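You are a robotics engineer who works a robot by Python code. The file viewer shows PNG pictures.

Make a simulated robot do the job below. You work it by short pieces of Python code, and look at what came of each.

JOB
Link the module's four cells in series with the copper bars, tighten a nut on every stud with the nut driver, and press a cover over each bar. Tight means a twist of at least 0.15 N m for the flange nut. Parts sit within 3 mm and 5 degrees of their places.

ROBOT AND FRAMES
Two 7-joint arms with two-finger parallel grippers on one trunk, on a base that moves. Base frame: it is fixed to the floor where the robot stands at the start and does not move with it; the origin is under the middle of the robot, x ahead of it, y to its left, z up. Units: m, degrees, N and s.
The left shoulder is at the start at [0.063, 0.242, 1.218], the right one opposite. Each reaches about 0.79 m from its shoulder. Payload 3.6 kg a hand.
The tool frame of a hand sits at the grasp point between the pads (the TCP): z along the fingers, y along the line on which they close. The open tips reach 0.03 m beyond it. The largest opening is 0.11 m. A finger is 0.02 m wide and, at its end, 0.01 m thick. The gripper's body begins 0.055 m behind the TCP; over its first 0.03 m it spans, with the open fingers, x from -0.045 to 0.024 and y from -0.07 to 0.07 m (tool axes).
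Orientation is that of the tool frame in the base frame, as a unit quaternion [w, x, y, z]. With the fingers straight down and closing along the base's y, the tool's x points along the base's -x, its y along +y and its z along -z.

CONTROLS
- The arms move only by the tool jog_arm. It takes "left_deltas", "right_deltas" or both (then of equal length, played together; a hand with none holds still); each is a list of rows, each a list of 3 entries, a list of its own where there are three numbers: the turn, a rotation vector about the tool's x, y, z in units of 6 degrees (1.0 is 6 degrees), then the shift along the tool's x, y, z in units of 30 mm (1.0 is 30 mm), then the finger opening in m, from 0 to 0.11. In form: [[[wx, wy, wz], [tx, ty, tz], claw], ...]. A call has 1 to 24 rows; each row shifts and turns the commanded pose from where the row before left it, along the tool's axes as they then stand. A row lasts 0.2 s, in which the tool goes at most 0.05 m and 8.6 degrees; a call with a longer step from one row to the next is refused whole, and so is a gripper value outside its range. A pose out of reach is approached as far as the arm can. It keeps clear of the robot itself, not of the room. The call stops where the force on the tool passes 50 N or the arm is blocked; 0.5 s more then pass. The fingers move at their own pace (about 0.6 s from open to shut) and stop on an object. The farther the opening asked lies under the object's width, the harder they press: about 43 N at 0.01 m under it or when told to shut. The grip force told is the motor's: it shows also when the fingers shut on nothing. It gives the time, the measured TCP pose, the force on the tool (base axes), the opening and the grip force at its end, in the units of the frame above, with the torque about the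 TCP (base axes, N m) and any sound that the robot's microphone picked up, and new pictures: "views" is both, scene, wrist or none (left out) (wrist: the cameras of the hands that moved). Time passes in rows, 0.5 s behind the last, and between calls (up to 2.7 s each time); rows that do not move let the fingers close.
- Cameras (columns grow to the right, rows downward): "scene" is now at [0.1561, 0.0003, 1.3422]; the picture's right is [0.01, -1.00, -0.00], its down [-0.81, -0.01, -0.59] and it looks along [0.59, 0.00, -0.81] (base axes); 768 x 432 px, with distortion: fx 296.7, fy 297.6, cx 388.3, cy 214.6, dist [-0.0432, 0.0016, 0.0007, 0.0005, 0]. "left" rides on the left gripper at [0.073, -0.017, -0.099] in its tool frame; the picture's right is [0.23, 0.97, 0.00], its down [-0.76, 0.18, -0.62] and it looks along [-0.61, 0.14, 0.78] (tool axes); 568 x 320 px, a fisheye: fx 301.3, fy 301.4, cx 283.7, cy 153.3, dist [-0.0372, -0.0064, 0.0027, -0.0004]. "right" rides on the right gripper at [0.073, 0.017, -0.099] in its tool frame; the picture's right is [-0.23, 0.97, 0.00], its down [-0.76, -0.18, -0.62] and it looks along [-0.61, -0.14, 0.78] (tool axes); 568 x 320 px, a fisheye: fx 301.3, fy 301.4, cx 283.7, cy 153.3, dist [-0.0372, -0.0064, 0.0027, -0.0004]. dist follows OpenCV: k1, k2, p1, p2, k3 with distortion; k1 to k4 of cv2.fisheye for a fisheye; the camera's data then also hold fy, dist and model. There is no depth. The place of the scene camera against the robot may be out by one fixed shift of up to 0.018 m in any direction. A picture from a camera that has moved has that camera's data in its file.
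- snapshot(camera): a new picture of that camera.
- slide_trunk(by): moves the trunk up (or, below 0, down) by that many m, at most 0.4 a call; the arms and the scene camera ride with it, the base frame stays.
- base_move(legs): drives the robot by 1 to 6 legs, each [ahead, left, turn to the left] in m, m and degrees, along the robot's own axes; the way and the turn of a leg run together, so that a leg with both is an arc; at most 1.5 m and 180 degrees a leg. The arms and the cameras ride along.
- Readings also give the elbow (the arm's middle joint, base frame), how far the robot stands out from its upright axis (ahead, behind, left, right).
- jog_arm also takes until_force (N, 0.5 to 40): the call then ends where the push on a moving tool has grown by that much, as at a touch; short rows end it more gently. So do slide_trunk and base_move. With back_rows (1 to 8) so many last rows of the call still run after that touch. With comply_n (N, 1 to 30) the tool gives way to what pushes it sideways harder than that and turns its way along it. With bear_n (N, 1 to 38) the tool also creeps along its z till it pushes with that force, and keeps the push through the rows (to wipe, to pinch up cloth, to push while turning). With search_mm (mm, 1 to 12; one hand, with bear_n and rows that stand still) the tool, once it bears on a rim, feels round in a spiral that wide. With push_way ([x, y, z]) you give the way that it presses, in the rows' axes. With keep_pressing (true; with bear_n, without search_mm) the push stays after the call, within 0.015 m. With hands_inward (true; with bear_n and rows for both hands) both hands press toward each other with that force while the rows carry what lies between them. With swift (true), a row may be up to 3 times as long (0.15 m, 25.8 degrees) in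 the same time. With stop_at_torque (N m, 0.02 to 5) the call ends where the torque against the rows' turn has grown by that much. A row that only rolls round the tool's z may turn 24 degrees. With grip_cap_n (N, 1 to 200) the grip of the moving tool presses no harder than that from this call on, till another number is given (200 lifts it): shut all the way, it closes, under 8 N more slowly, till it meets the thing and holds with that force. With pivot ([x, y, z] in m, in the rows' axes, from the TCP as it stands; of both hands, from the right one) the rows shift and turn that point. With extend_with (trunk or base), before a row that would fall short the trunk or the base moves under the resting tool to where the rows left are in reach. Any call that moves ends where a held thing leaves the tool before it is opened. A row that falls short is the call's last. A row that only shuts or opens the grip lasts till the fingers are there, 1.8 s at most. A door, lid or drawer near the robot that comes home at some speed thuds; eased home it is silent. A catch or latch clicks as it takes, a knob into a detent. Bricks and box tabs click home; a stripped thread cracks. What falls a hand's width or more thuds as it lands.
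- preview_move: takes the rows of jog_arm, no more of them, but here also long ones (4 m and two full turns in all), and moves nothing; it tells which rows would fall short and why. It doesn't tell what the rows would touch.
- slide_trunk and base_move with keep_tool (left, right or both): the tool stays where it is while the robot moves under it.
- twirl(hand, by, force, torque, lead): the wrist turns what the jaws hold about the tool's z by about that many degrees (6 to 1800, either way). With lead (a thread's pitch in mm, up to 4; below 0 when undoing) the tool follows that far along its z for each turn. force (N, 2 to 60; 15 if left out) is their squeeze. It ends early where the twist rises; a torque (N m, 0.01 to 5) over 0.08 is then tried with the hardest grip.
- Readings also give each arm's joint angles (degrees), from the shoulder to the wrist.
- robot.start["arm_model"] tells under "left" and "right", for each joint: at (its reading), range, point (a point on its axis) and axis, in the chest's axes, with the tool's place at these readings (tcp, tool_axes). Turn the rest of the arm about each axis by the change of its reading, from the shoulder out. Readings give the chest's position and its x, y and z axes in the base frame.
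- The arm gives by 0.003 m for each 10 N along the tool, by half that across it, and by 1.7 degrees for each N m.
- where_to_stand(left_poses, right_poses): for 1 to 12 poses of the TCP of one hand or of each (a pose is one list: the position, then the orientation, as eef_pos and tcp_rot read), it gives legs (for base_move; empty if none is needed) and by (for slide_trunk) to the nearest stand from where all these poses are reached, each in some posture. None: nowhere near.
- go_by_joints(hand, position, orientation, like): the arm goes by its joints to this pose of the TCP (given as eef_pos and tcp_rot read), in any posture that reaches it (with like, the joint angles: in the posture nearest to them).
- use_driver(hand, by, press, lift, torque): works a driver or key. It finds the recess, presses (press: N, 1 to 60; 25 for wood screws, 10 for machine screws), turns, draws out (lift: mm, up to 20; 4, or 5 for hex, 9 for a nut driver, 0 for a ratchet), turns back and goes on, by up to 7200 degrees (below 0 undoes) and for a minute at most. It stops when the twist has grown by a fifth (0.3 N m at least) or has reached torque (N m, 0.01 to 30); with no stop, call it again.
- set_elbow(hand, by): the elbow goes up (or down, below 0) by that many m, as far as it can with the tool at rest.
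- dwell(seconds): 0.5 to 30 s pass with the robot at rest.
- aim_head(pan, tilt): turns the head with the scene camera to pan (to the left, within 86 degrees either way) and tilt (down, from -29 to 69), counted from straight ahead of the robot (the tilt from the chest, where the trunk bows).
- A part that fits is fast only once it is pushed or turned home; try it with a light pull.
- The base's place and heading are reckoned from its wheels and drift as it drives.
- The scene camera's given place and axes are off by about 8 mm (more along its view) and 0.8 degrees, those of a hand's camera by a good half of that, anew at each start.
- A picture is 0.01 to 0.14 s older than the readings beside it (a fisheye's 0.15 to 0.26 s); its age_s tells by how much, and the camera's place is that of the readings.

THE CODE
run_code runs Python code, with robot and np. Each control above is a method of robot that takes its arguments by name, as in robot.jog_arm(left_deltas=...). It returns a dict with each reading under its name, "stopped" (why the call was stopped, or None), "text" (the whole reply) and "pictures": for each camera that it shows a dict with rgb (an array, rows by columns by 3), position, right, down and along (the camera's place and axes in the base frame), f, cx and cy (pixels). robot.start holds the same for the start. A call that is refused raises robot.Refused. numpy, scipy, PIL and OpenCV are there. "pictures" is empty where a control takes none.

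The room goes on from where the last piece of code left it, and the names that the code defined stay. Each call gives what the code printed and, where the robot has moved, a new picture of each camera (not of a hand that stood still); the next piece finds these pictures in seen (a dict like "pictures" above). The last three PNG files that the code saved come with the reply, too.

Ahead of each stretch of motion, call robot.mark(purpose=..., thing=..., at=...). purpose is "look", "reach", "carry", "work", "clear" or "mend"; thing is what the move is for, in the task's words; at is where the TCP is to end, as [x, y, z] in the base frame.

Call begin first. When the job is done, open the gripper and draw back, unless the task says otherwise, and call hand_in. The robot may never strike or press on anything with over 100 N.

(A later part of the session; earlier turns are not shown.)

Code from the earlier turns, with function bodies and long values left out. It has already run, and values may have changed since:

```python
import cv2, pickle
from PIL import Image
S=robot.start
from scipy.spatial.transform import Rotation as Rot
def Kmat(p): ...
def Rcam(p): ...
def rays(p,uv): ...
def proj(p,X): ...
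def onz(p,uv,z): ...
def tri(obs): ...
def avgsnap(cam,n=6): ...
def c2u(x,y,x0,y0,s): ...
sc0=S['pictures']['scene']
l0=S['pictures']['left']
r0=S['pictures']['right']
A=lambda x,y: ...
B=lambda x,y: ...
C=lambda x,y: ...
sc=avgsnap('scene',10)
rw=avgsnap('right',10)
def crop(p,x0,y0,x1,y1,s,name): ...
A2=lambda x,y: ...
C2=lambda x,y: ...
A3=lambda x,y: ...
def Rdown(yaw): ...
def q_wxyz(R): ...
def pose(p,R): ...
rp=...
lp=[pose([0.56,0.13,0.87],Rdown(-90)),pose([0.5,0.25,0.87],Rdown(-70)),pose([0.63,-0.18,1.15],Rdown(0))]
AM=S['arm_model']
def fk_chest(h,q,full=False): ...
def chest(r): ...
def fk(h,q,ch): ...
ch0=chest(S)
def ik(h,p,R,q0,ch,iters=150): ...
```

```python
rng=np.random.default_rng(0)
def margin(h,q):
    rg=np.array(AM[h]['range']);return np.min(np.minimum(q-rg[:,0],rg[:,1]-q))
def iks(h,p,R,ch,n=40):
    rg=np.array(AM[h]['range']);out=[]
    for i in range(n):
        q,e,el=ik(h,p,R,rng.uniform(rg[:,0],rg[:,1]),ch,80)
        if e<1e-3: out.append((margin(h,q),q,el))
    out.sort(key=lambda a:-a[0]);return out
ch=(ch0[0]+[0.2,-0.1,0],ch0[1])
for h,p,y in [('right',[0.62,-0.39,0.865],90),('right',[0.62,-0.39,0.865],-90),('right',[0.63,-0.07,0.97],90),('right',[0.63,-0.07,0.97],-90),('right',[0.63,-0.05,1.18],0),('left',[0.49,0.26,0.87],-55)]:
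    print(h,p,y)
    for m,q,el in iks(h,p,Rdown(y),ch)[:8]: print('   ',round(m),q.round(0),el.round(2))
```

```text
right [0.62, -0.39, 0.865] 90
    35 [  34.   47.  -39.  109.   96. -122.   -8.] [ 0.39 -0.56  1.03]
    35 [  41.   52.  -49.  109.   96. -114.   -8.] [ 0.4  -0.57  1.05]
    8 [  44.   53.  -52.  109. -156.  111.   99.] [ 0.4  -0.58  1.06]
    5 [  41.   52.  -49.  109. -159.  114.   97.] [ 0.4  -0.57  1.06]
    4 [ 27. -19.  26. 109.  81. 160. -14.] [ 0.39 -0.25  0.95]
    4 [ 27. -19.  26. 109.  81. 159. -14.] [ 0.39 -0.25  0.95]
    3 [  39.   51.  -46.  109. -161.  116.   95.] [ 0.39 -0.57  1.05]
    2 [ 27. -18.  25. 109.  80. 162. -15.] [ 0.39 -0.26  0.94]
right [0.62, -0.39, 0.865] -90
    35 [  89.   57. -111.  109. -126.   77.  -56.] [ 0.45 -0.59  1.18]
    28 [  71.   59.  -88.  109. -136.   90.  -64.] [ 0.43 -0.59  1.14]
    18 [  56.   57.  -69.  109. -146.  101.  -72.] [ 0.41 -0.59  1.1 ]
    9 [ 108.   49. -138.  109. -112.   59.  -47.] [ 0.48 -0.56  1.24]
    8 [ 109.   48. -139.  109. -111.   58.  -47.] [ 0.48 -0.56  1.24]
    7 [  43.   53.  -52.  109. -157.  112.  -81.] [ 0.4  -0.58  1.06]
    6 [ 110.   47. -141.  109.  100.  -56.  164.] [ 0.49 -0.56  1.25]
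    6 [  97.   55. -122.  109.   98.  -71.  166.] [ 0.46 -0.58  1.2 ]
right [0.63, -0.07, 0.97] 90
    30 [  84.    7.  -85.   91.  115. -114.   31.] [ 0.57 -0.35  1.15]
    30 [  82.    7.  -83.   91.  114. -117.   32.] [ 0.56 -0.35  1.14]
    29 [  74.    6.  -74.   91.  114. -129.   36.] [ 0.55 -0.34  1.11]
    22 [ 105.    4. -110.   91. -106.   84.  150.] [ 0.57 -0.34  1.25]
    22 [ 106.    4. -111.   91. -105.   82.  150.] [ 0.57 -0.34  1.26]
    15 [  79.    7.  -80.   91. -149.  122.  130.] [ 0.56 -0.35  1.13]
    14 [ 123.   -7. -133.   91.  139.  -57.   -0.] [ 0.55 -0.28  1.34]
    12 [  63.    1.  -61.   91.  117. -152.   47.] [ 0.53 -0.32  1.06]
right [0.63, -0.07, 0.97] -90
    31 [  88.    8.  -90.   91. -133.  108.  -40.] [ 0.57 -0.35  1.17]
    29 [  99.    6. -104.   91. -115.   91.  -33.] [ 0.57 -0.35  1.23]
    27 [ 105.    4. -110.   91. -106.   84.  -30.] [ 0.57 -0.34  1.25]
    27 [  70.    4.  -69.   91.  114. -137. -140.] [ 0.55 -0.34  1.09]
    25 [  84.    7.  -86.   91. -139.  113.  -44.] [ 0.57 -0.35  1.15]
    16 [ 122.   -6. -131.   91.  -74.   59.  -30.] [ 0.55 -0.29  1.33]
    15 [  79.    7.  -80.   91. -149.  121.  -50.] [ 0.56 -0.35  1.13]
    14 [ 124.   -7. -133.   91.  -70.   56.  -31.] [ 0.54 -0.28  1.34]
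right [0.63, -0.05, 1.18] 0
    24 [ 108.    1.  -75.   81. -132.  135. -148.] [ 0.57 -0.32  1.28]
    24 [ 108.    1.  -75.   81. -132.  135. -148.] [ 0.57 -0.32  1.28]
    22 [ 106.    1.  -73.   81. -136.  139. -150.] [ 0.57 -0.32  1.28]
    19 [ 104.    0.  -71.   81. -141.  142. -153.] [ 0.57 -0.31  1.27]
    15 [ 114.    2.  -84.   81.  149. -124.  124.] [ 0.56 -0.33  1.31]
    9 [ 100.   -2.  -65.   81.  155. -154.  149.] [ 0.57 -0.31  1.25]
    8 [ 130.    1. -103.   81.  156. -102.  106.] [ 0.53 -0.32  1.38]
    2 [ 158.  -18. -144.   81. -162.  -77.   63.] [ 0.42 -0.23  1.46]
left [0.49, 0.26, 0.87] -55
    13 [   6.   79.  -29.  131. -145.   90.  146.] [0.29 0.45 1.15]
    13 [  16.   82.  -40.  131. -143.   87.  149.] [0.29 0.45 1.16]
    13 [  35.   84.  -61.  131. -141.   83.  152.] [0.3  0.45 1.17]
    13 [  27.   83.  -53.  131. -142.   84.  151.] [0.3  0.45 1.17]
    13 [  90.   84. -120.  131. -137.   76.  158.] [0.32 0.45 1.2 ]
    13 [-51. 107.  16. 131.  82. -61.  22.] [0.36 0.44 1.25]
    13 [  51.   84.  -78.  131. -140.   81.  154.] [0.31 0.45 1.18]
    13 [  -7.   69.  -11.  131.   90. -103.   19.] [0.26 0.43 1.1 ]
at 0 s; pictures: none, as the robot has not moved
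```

```python
robot.mark(purpose="reach",thing="copper bars",at=[0.513,-0.577,1.226])
r=robot.base_move(legs=[[0.2,-0.1,0]])
print(r['text'])
last=r
sc1=avgsnap('scene',6);lw1=avgsnap('left',6);rw1=avgsnap('right',6)
crop(sc1,300,120,700,370,4,'a.png')
crop(lw1,0,0,568,320,2.5,'b.png')
crop(rw1,0,0,568,320,2.5,'c.png')
```

```text
t: 3.1
left_eef_pos: [0.5465, -0.1207, 1.2256]
left_tcp_rot: [-0.002, 0.001, 1.0, -0.001]
left_wrist_force: [0.5, -0.3, 1.2]
left_moment: [0.02, 0.0, 0.01]
left_grip_width: 0.1099
left_finger_force: 0.1
left_joint angles: [131.5, 10.2, -89.7, 99.0, -91.2, 110.8, -126.8]
left_elbow: [0.5161, 0.1656, 1.3972]
right_eef_pos: [0.5113, -0.579, 1.2266]
right_tcp_rot: [0.0, 0.001, 1.0, 0.0]
right_wrist_force: [0.1, -0.4, 0.4]
right_moment: [0.0, -0.02, 0.03]
right_grip_width: 0.1102
right_finger_force: 0.1
right_joint angles: [24.2, 136.3, -16.8, 109.1, 163.9, -98.8, 31.9]
right_elbow: [0.2222, -0.5633, 1.4374]
trunk travel left (down, up): [-0.333, 0.43]
robot x, y, heading: [0.2019, -0.1043, 0.1]
stands out: [0.408, 0.321, 0.317, 0.547]
chest position: [0.2424, -0.1028, 1.2195]
chest axes: [[0.9928, -0.0013, -0.1199], [0.0013, 1.0, 0.0005], [0.1199, -0.0006, 0.9928]]
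head pan, tilt: [0.4, 53.8]
at 3 s; pictures: scene, right, left, a.png, b.png, c.png
```

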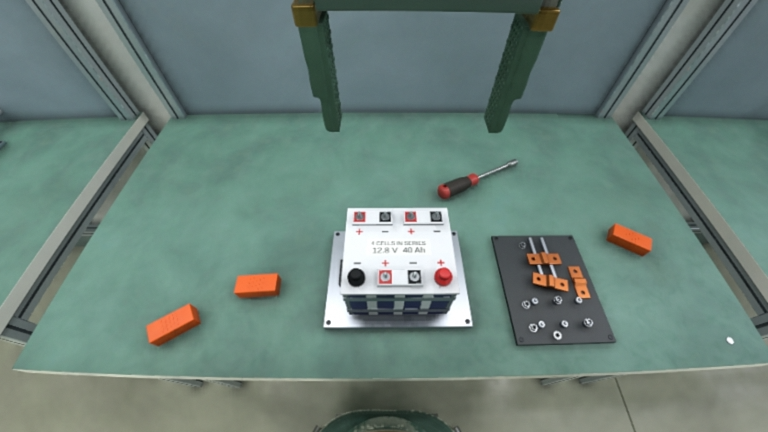

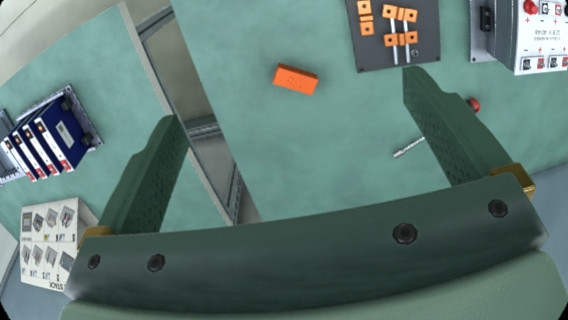

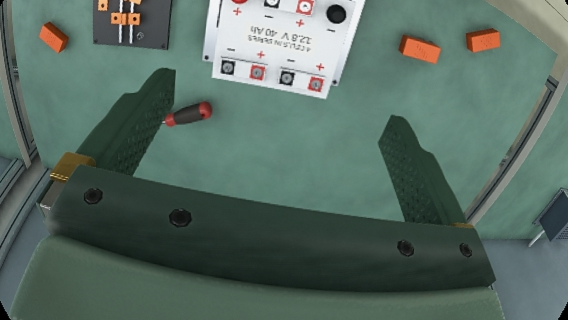

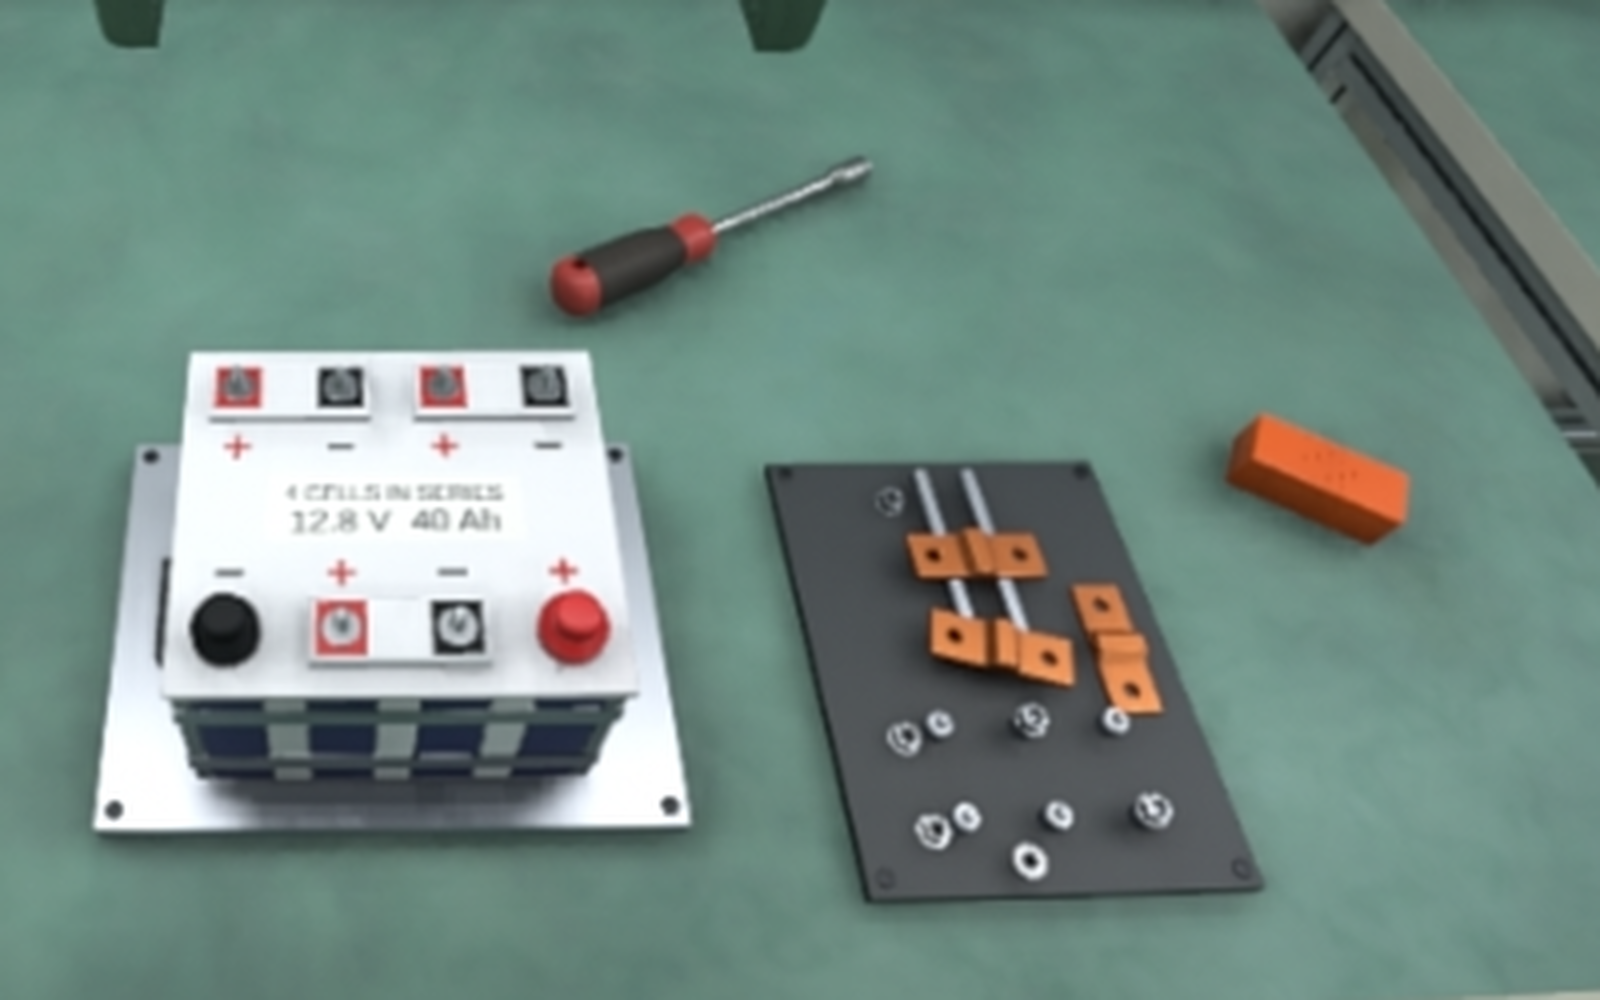

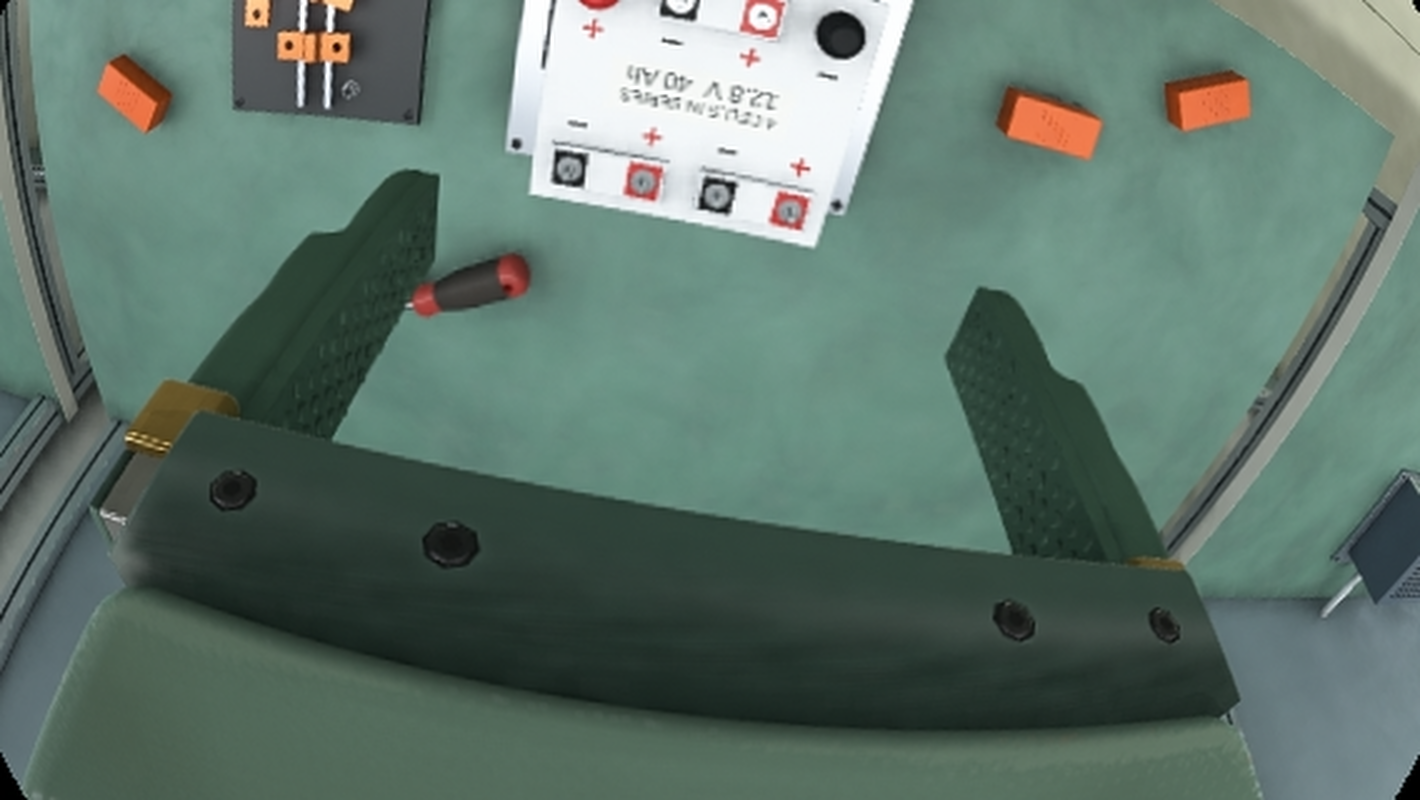

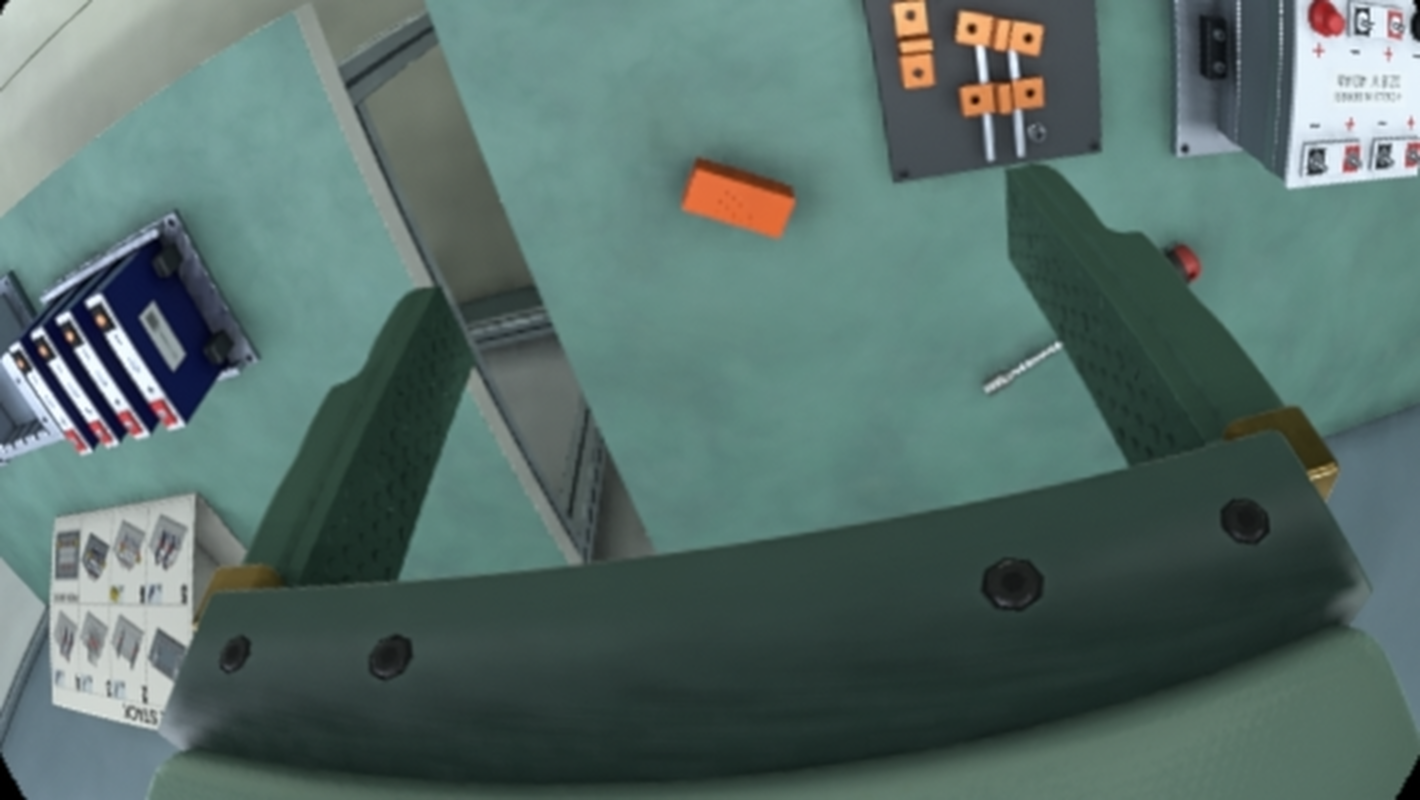

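```python
def tcp(r,h):
    q=r[h+'_tcp_rot'];return np.array(r[h+'_eef_pos']),Rot.from_quat([q[1],q[2],q[3],q[0]])
for h,p0,p1 in [('left',l0,lw1),('right',r0,rw1)]:
    for rr,p in [(S,p0),(last,p1)]:
        P,R=tcp(rr,h);Pf,Rf=fk(h,rr[h+'_joint angles'],chest(rr))
        print(h,'cam in tool',R.inv().apply(p['position']-P),'via fk',Rf.T@(p['position']-Pf),'along',R.inv().apply(p['along']),Rf.T@p['along'],R.inv().apply(p['right']))
    print(p1['position']-p0['position'])
print(sc1['position']-sc0['position'],sc1['right'],sc0['right'])
print(repr(last['left_eef_pos']),repr(last['left_tcp_rot']),repr(last['left_joint angles']),repr(lw1['position']))
for i in range(3): print(robot.snapshot(camera='right')['pictures']['right']['position'])
```

```text
left cam in tool [ 0.0747 -0.0178 -0.0979] via fk [ 0.0709 -0.0187 -0.0974] along [-0.6073  0.1445  0.7812] [-0.6048  0.1435  0.7833] [ 0.2277  0.9738 -0.003 ]
left cam in tool [ 0.0726 -0.0198 -0.0989] via fk [ 0.0722 -0.0182 -0.0985] along [-0.6104  0.1432  0.7791] [-0.6081  0.1415  0.7812] [ 0.2265  0.974  -0.0016]
[ 0.1996 -0.103  -0.0003]
right cam in tool [ 0.0729  0.0201 -0.1013] via fk [ 0.0703  0.0189 -0.0992] along [-0.6083 -0.1415  0.781 ] [-0.6076 -0.1413  0.7816] [-0.2266  0.974   0.0001]
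right cam in tool [ 0.0742  0.0182 -0.0986] via fk [ 0.0737  0.0183 -0.0992] along [-0.6061 -0.142   0.7826] [-0.6068 -0.1434  0.7818] [-0.2282  0.9737  0.    ]
[ 0.197  -0.1036 -0.0017]
[ 0.1988 -0.1026 -0.0001] [ 0.0054 -1.     -0.0005] [ 0.0067 -1.     -0.0002]
[0.5465, -0.1207, 1.2256] [-0.002, 0.001, 1.0, -0.001] [131.5, 10.2, -89.7, 99.0, -91.2, 110.8, -126.8] array([ 0.4743, -0.1402,  1.3248])
[ 0.4371 -0.5607  1.3252]
[ 0.4371 -0.5607  1.3252]
[ 0.4371 -0.5607  1.3252]
at 3 s; pictures: none, as the robot has not moved
```

```python
ch=chest(last)
def ikbest(h,p,R,q0,ch,n=25):
    # walk the null space to the posture with best margin in this family
    q,e,el=ik(h,p,R,q0,ch);best=(margin(h,q) if e<1e-3 else -1,q,el,e)
    for i in range(n):
        q,e,el=ik(h,p,R,best[1]+rng.normal(0,10,7),ch,60)
        if e<1e-3 and margin(h,q)>best[0]: best=(margin(h,q),q,el,e)
    return best
qB=[45,50,-52,109,100,-112,30]
for p,y in [([0.51,-0.44,0.99],0),([0.574,-0.448,0.865],0),([0.574,-0.448,0.865],90),([0.633,-0.07,0.98],90),([0.633,-0.155,0.98],90),([0.53,-0.113,0.98],90),([0.49,-0.34,0.865],90),([0.478,-0.375,0.865],0),([0.65,-0.36,0.865],90),([0.81,-0.28,0.85],120),([0.81,-0.28,0.85],-60),([0.655,-0.576,0.87],60)]:
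    m,q,el,e=ikbest('right',p,Rdown(y),qB,ch);print(p,y,round(m),q.round(0),el.round(2),round(e,4))
qL=last['left_joint angles']
for p,y in [([0.55,0.12,1.10],-90),([0.55,0.12,1.10],0),([0.55,0.12,1.10],90),([0.58,0.10,1.02],-90),([0.56,0.135,0.87],-90),([0.56,0.135,0.87],90),([0.486,0.26,0.87],-55),([0.486,0.26,0.87],125),([0.633,-0.07,0.99],-90),([0.633,-0.07,0.99],90)]:
    for q0 in (qL,[80,30,-80,100,130,-100,0]):
        m,q,el,e=ikbest('left',p,Rdown(y),q0,ch);print('L',p,y,round(m),q.round(0),el.round(2),round(e,4))
```

```text
[0.51, -0.44, 0.99] 0 6 [  80.   85.  -81.  138.  115. -103.   86.] [ 0.32 -0.65  1.21] 0.0
[0.574, -0.448, 0.865] 0 28 [ 48.  70. -64. 116.  94. -94.  73.] [ 0.36 -0.63  1.12] 0.0
[0.574, -0.448, 0.865] 90 28 [ 39.  68. -54. 116.  95. -98. -16.] [ 0.35 -0.62  1.11] 0.0
[0.633, -0.07, 0.98] 90 30 [  90.    7.  -90.   90.  117. -108.   28.] [ 0.57 -0.35  1.18] 0.0
[0.633, -0.155, 0.98] 90 41 [  87.   22.  -87.  103.  117. -111.   27.] [ 0.56 -0.43  1.17] 0.0
[0.53, -0.113, 0.98] 90 26 [  92.   15.  -95.  118.  116. -105.   46.] [ 0.57 -0.4   1.19] 0.0
[0.49, -0.34, 0.865] 90 8 [ 58.  62. -86. 136.  85. -98.  15.] [ 0.4  -0.61  1.11] 0.0
[0.478, -0.375, 0.865] 0 6 [ 61.  70. -91. 138.  82. -91.  98.] [ 0.37 -0.63  1.14] 0.0
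[0.65, -0.36, 0.865] 90 41 [  47.   44.  -52.  103.   96. -117.   -6.] [ 0.43 -0.55  1.05] 0.0
[0.81, -0.28, 0.85] 120 37 [ 79.  14. -91.  43. 108. -88. -64.] [ 0.56 -0.39  1.12] 0.0001
[0.81, -0.28, 0.85] -60 37 [ 78.  14. -86.  43. 105. -90. 116.] [ 0.55 -0.39  1.12] 0.0
[0.655, -0.576, 0.87] 60 59 [  43.   64.  -45.   85.  100. -100.  -16.] [ 0.37 -0.61  1.1 ] 0.0
L [0.55, 0.12, 1.1] -90 -1 [ 155.   22. -145.  142. -102.   51. -170.] [0.44 0.24 1.46] 0.1012
L [0.55, 0.12, 1.1] -90 12 [  87.   55.  -62.  132.  152. -139.   40.] [0.46 0.38 1.2 ] 0.0
L [0.55, 0.12, 1.1] 0 12 [ 126.   57. -107.  132. -106.  103. -140.] [0.44 0.39 1.3 ] 0.0
L [0.55, 0.12, 1.1] 0 12 [  90.   56.  -66.  132.  150. -135.  127.] [0.46 0.38 1.21] 0.0001
L [0.55, 0.12, 1.1] 90 12 [ 117.   58.  -97.  132. -111.  110.  -52.] [0.44 0.39 1.28] 0.0
L [0.55, 0.12, 1.1] 90 12 [  87.   55.  -62.  132.  152. -139. -139.] [0.46 0.38 1.19] 0.0
L [0.58, 0.1, 1.02] -90 -1 [ 141.   26. -145.  140. -118.   54. -170.] [0.49 0.26 1.4 ] 0.0705
L [0.58, 0.1, 1.02] -90 17 [  68.   48.  -58.  127.  134. -140.   37.] [0.47 0.35 1.12] 0.0
L [0.56, 0.135, 0.87] -90 -1 [ 109.   36. -145.  130. -145.   61. -170.] [0.52 0.31 1.25] 0.0567
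L [0.56, 0.135, 0.87] -90 21 [  42.   53.  -58.  123.   95. -115.    8.] [0.4  0.37 1.06] 0.0
L [0.56, 0.135, 0.87] 90 21 [  97.   52. -124.  123. -130.   73.  -35.] [0.47 0.37 1.2 ] 0.0
L [0.56, 0.135, 0.87] 90 8 [  18.   32.  -24.  123.  104. -155. -164.] [0.34 0.29 0.96] 0.0
L [0.486, 0.26, 0.87] -55 -1 [ 105.   71. -145.  136. -153.   72. -170.] [0.38 0.43 1.21] 0.0503
L [0.486, 0.26, 0.87] -55 12 [ 13.  83. -39. 132.  87. -85.  19.] [0.29 0.45 1.16] 0.0
L [0.486, 0.26, 0.87] 125 12 [ 101.   84. -131.  132. -137.   74.  -22.] [0.32 0.45 1.2 ] 0.0
L [0.486, 0.26, 0.87] 125 11 [  68.   86.  -97.  132.   85.  -78. -161.] [0.31 0.45 1.19] 0.0
L [0.633, -0.07, 0.99] -90 -1 [ 139.   -4. -145.  115.  -89.   28. -170.] [0.51 0.1  1.41] 0.0597
L [0.633, -0.07, 0.99] -90 42 [  91.   19.  -90.  101.  119. -108.   27.] [0.57 0.21 1.19] 0.0
L [0.633, -0.07, 0.99] 90 41 [  97.   18.  -97.  101. -122.  100.  -38.] [0.57 0.21 1.21] 0.0
L [0.633, -0.07, 0.99] 90 30 [  75.   16.  -71.  101.  121. -134. -142.] [0.55 0.2  1.11] 0.0
at 3 s; pictures: none, as the robot has not moved
```

```python
def Rax(x,z):
    z=np.array(z,float);z/=np.linalg.norm(z);x=np.array(x,float);x-=z*(x@z);x/=np.linalg.norm(x)
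    return Rot.from_matrix(np.array([x,np.cross(z,x),z]).T)
pR=[0.535,-0.447,0.97];m,qR,el,e=ikbest('right',pR,Rdown(0),[60,72,-70,125,100,-98,80],ch,0);print(qR,el)
q0=np.array(last['right_joint angles'])
for s in np.linspace(0,1,6):
    P,R=fk('right',q0+(qR-q0)*s,ch);print(P,R[:,2])
RL=Rax([0,0,1],[0,-1,-0.3])
for p,R in [([0.58,0.09,1.03],RL),([0.58,-0.07,1.10],Rax([0,0,1],[0,-1,0]))]:
  for q0 in (qL,[60,40,-40,110,-120,100,-40]):
    m,q,el,e=ikbest('left',p,R,q0,ch,60);print(m,q,el,e)
for q0 in (qB,[60,40,-40,110,120,-150,0]):
    m,q,el,e=ikbest('right',[0.58,-0.13,1.10],Rax([0,0,1],[0,1,0]),q0,ch,60);print(m,q,el,e)
print('L all');[print(round(m),q.round(0),el.round(2)) for m,q,el in iks('left',[0.58,0.09,1.03],RL,ch,40)[:12]]
print('R all');[print(round(m),q.round(0),el.round(2)) for m,q,el in iks('right',[0.58,-0.13,1.10],Rax([0,0,1],[0,1,0]),ch,40)[:12]]
```

```text
[  64.4477   81.3357  -67.9854  132.0644  112.1182 -103.4471   82.4912] [ 0.3291 -0.6487  1.1869]
[ 0.5106 -0.579   1.2259] [-0.0011  0.0009 -1.    ]
[ 0.4903 -0.5988  1.1582] [-0.0478  0.0413 -0.998 ]
[ 0.486  -0.5893  1.0909] [-0.0873  0.0665 -0.994 ]
[ 0.4956 -0.5564  1.0339] [-0.1029  0.0646 -0.9926]
[ 0.514  -0.5068  0.993 ] [-0.0776  0.0373 -0.9963]
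[ 0.535 -0.447  0.97 ] [ 0.0002  0.0002 -1.    ]
28.308353905990174 [  44.2729   73.2964  -55.2886  115.6916  -49.2929   58.1097 -102.9601] [0.344  0.431  1.1381] 8.681993116803252e-05
28.30850226425207 [  13.5407   31.0941    5.1155  115.6915 -109.1178  109.3315  -92.6889] [0.322  0.3024 0.9569] 4.585427401253444e-05
21.27221284431579 [ 49.8817  49.8547 -57.9906 122.7278 -53.1619  33.7266 -79.3954] [0.4238 0.3615 1.0672] 3.896890847655587e-05
21.280785889667456 [  21.8537   17.5735  -15.5454  122.7192 -105.6502   80.0953  -68.9081] [0.3668 0.2258 0.9352] 2.5280121242717223e-05
21.529031280387045 [ 46.9157  47.3088 -54.2269 122.471  138.5647 -35.833  123.4287] [ 0.4215 -0.5578  1.053 ] 5.359793917753757e-05
-1 [  21.1828  -21.        9.419   122.4873  132.6458 -143.1826 -170.    ] [ 0.3619 -0.237   0.9407] 0.008011983990813794
L all
28 [  16.   17.   14.  116. -131.  133. -103.] [0.34 0.24 0.93]
28 [ 20.  61. -22. 116. -71.  71. -93.] [0.32 0.41 1.07]
28 [  43.   73.  -53.  116.  -50.   58. -102.] [0.34 0.43 1.14]
22 [  17.   12.   17.  116. -140.  142. -109.] [0.35 0.21 0.93]
22 [  18.   12.   17.  116. -141.  142. -109.] [0.35 0.21 0.92]
10 [  14.   27.    7.  116.  142. -115.  162.] [0.33 0.29 0.95]
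6 [ 117.  -14.  141.  116.  -30. -151.   61.] [0.56 0.08 1.3 ]
5 [  15.   22.   11.  116.  144. -123.  167.] [0.33 0.26 0.94]
5 [ 118.   69. -142.  116.  -10.   50. -133.] [0.39 0.42 1.24]
4 [ 118.  -12.  143.  116.  -35. -147.   58.] [0.56 0.09 1.31]
4 [ -45.  143.   -1.  116. -111.  -70.   38.] [0.48 0.33 1.35]
3 [119. -11. 144. 116.  28. 144. 122.] [0.56 0.09 1.31]
R all
22 [ 46.  47. -53. 122. -61.  37. -74.] [ 0.42 -0.56  1.05]
22 [ 34.  38. -37. 122. -80.  50. -67.] [ 0.4  -0.52  1.  ]
20 [ 107.   47. -127.  122. -119.  -36.   34.] [ 0.49 -0.56  1.24]
20 [ 25.  25. -22. 122. 120. -69. 152.] [ 0.38 -0.46  0.95]
18 [  99.   50. -117.  122.   32.   31. -154.] [ 0.48 -0.57  1.21]
17 [ 54.  50. -63. 122. 147. -31. 114.] [ 0.43 -0.57  1.08]
14 [ 56.  51. -65. 122. 150. -30. 111.] [ 0.43 -0.57  1.08]
13 [  19.  -10.    1.  122. -138.  119.  -86.] [ 0.35 -0.29  0.92]
12 [ 21.  12. -13. 122. 119. -87. 160.] [ 0.36 -0.4   0.93]
5 [ 109.   46. -129.  122.   44.   38. -167.] [ 0.49 -0.55  1.25]
3 [  83.   53.  -98.  122. -161.  -25.   64.] [ 0.46 -0.58  1.16]
2 [ 64.  52. -74. 122. 162. -27.  99.] [ 0.44 -0.57  1.11]
at 3 s; pictures: none, as the robot has not moved
```

```python
qLp=np.array([44.3,73.3,-55.3,115.7,-49.3,58.1,-103.0]);q0=np.array(qL)
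path=[fk('left',q0+(qLp-q0)*s,ch) for s in np.linspace(0,1,8)]
for P,R in path: print(P,R[:,2])
assert min(P[2] for P,R in path)>1.02
cmd={}
log=[]
def brief(r,hs=('left','right')):
    print('t',r['t'],'stopped',r['stopped'])
    for h in hs:
        P,R=tcp(r,h)
        s=''
        if h in cmd: s='| meas-cmd %s mm %s deg'%(((P-cmd[h][0])*1000).round(1),np.degrees((R*cmd[h][1].inv()).as_rotvec()).round(1))
        print(h,P,s,'F',r[h+'_wrist_force'],'M',r[h+'_moment'],'w',r[h+'_grip_width'],'gf',r[h+'_finger_force'],'q',r[h+'_joint angles'])
    known=set(S.keys())
    for k in r:
        if k not in known: print('  ',k,':',r[k])
def goj(h,p,R,like):
    global last
    r=robot.go_by_joints(hand=h,position=list(map(float,p)),orientation=list(map(float,q_wxyz(R))),like=list(map(float,like)))
    cmd[h]=(np.array(p,float),R);last=r;brief(r,[h]);return r
robot.mark(purpose="clear",thing="module",at=[0.58,0.09,1.03])
goj('left',[0.58,0.09,1.03],RL,qLp)
robot.mark(purpose="reach",thing="copper bar",at=pR)
goj('right',pR,Rdown(0),qR)
views={}
def view(name,h,n=6):
    p=avgsnap(h,n);p['name']=name;p['hand']=h
    if h!='scene':
        p['cmd']=cmd[h];p['meas']=tcp(last,h);p['fk']=fk(h,last[h+'_joint angles'],chest(last));p['w']=last[h+'_grip_width']
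    views[name]=p;return p
crop(view('r1','right'),0,0,568,320,2.5,'a.png');crop(view('l1','left'),0,0,568,320,2.5,'b.png')
view('s1','scene');
```

```text
[ 0.5464 -0.1221  1.2262] [-0.0011  0.0001 -1.    ]
[ 0.5537 -0.1095  1.2042] [-0.2192 -0.2271 -0.9489]
[ 0.5631 -0.091   1.1824] [-0.3706 -0.4431 -0.8163]
[ 0.5738 -0.0657  1.1581] [-0.4318 -0.6329 -0.6427]
[ 0.5834 -0.0337  1.1299] [-0.4012 -0.7846 -0.4726]
[0.589  0.0042 1.0979] [-0.2974 -0.8907 -0.3439]
[0.5882 0.0462 1.0637] [-0.1518 -0.9479 -0.2801]
[0.58   0.09   1.0301] [-0.0001 -0.9578 -0.2873]
t 6.1 stopped None
left [0.5808 0.0902 1.029 ] | meas-cmd [ 0.8  0.2 -1. ] mm [0.  0.1 0.2] deg F [0.3, 0.1, 0.8] M [-0.01, -0.03, -0.01] w 0.1099 gf 0.1 q [44.0, 73.2, -55.3, 115.6, -49.3, 57.8, -102.7]
t 8.3 stopped None
right [ 0.5362 -0.4459  0.9701] | meas-cmd [1.2 1.1 0.1] mm [-0.2  0.1 -0.1] deg F [-0.1, 0.1, -0.5] M [0.04, -0.05, 0.02] w 0.1102 gf 0.1 q [59.5, 80.7, -62.6, 131.9, 112.5, -105.2, 83.3]
at 8 s; pictures: scene, right, left, a.png, b.png
```

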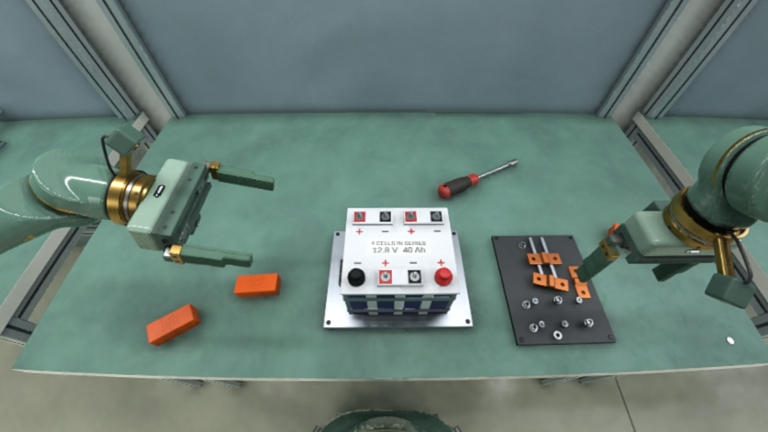

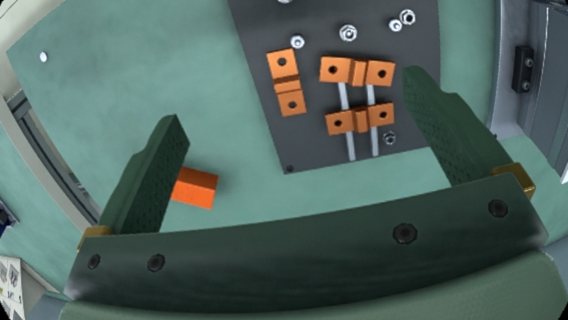

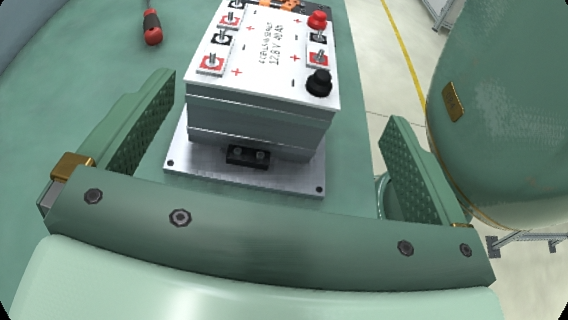

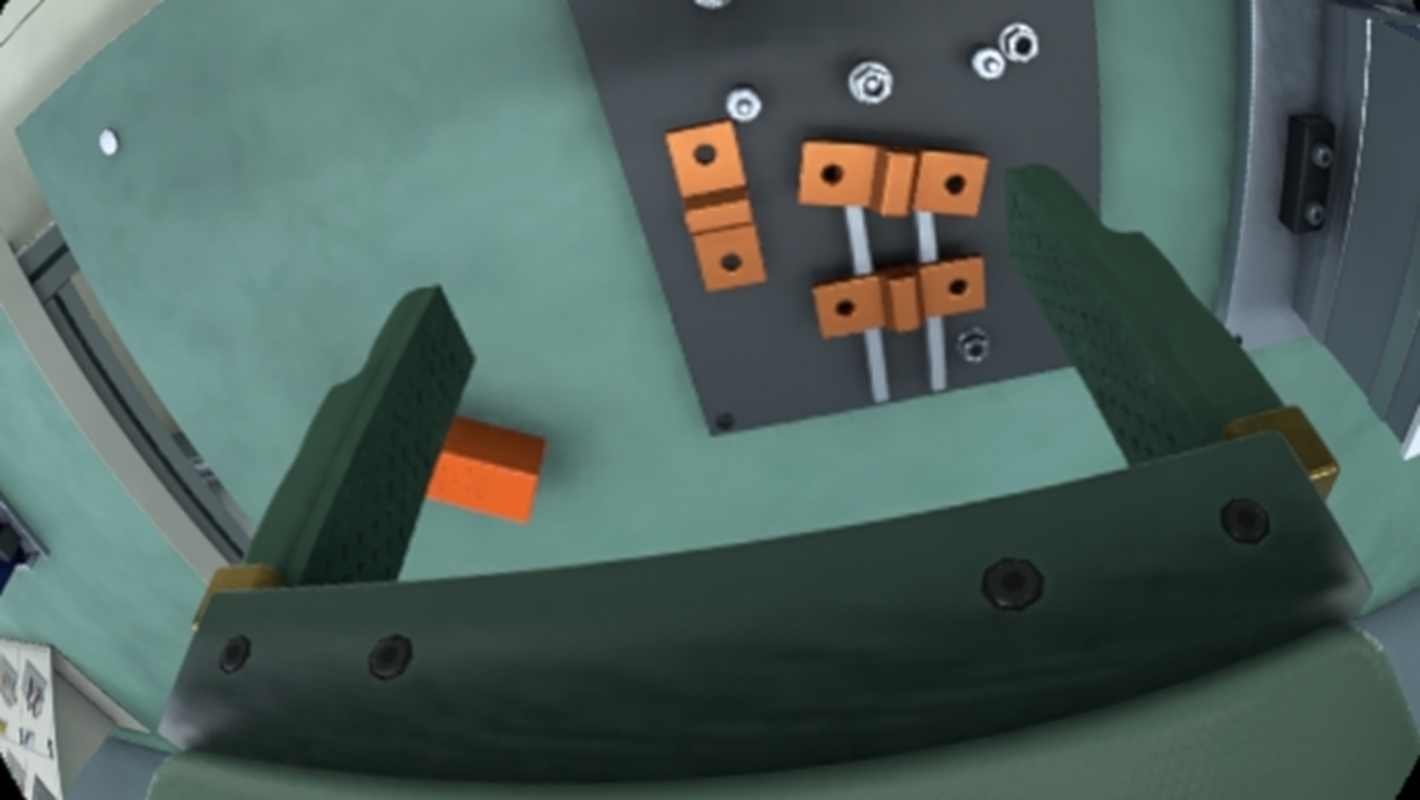

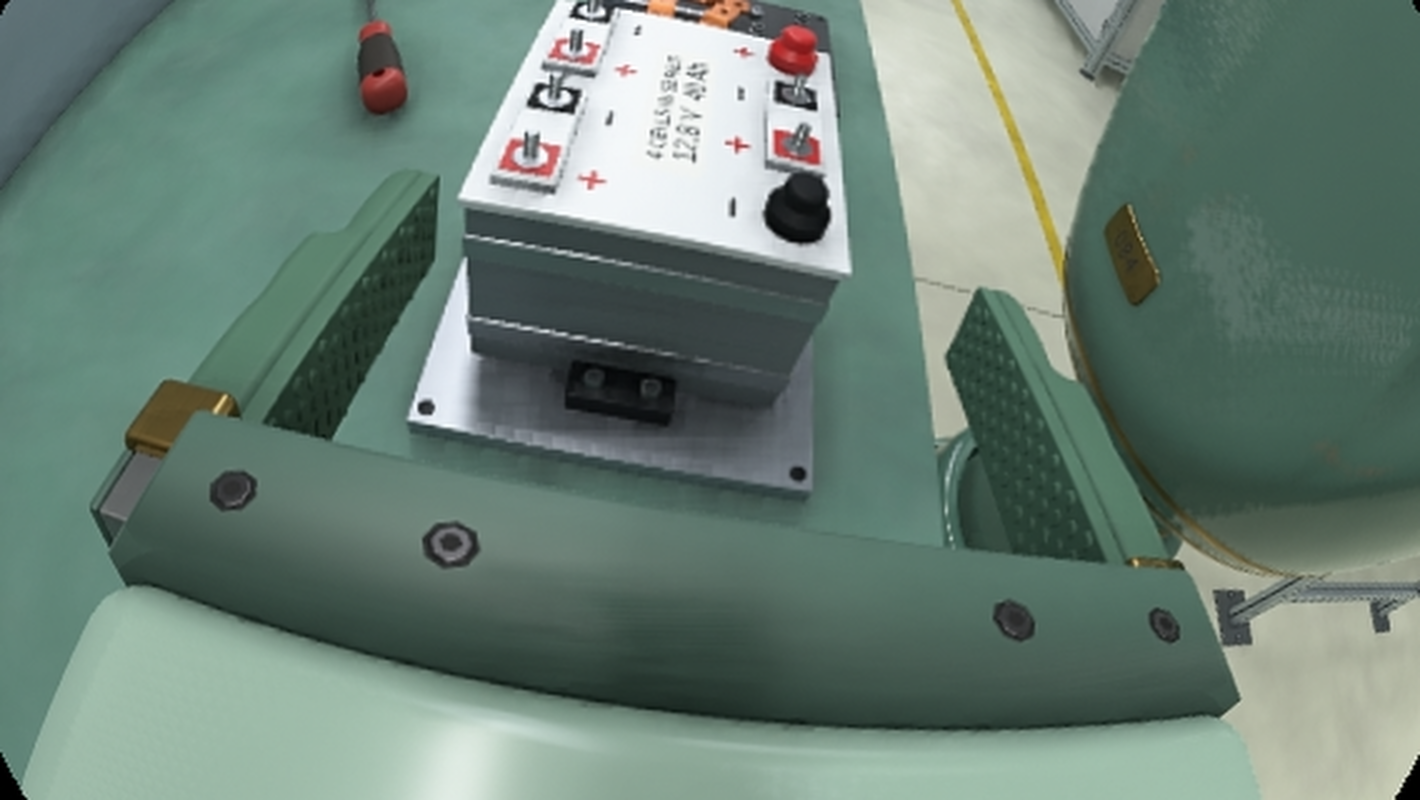

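```python
def nomcam(h):
    s=1 if h=='right' else -1
    vs=[r0,rw1,views['r1']] if h=='right' else [l0,lw1,views['l1']]
    Rt=[tcp(S,h)[1],Rdown(0),views[h[0]+'1']['meas'][1]]
    Rm=Rot.from_matrix([ (R.inv().as_matrix()@Rcam(v)) for v,R in zip(vs,Rt)]).mean()
    return np.array([0.073,0.017*s,-0.099]),Rm
CAM={h:nomcam(h) for h in ('left','right')}
for h in CAM: print(CAM[h][1].as_matrix().T)
def mkcam(h,P=np.zeros(3),R=Rot.identity(),cam=None,rgb=None):
    c=cam or CAM[h];M=(R*c[1]).as_matrix()
    d=dict(r0 if h=='right' else l0);d.update(position=P+R.apply(c[0]),right=M[:,0],down=M[:,1],along=M[:,2],rgb=rgb);return d
def show(p,box,s,name,pts=None,lines=None,gamma=1.0,grid=False):
    x0,y0,x1,y1=box
    im=p['rgb'][y0:y1,x0:x1]
    if gamma!=1: im=(255*(im/255.)**gamma).astype(np.uint8)
    im=np.ascontiguousarray(cv2.resize(im,None,fx=s,fy=s,interpolation=cv2.INTER_CUBIC))
    f=lambda u:(int(round(((u[0]-x0+.5)*s-.5)*16)),int(round(((u[1]-y0+.5)*s-.5)*16)))
    if pts is not None:
        for u in np.array(pts).reshape(-1,2): cv2.circle(im,f(u),40,(255,0,255),-1,cv2.LINE_AA,4)
    for L in lines or []:
        for a,b in zip(L[:-1],L[1:]): cv2.line(im,f(a),f(b),(0,255,255),1,cv2.LINE_AA,4)
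    if name: Image.fromarray(im).save(name)
    return im
tipc=np.array([[sx*0.01,sy*0.055,0.03] for sy in(-1,1) for sx in (1,-1)])
uv=proj(mkcam('right'),tipc);print(uv)
show(rw1,(130,95,230,185),10,'a.png',uv,gamma=0.6);show(rw1,(380,50,480,140),10,'b.png',uv,gamma=0.6)
show(views['s1'],(160,140,300,280),7,'c.png',gamma=0.8)
```

```text
[[ 0.2261  0.9741 -0.0022]
 [-0.7615  0.1753 -0.624 ]
 [-0.6074  0.1427  0.7815]]
[[-0.228   0.9737 -0.0003]
 [-0.7611 -0.1784 -0.6236]
 [-0.6072 -0.142   0.7817]]
[[177.1274 115.7434]
 [191.514  145.331 ]
 [390.6072  71.4786]
 [392.4326 106.4961]]
at 8 s; pictures: a.png, b.png, c.png
```

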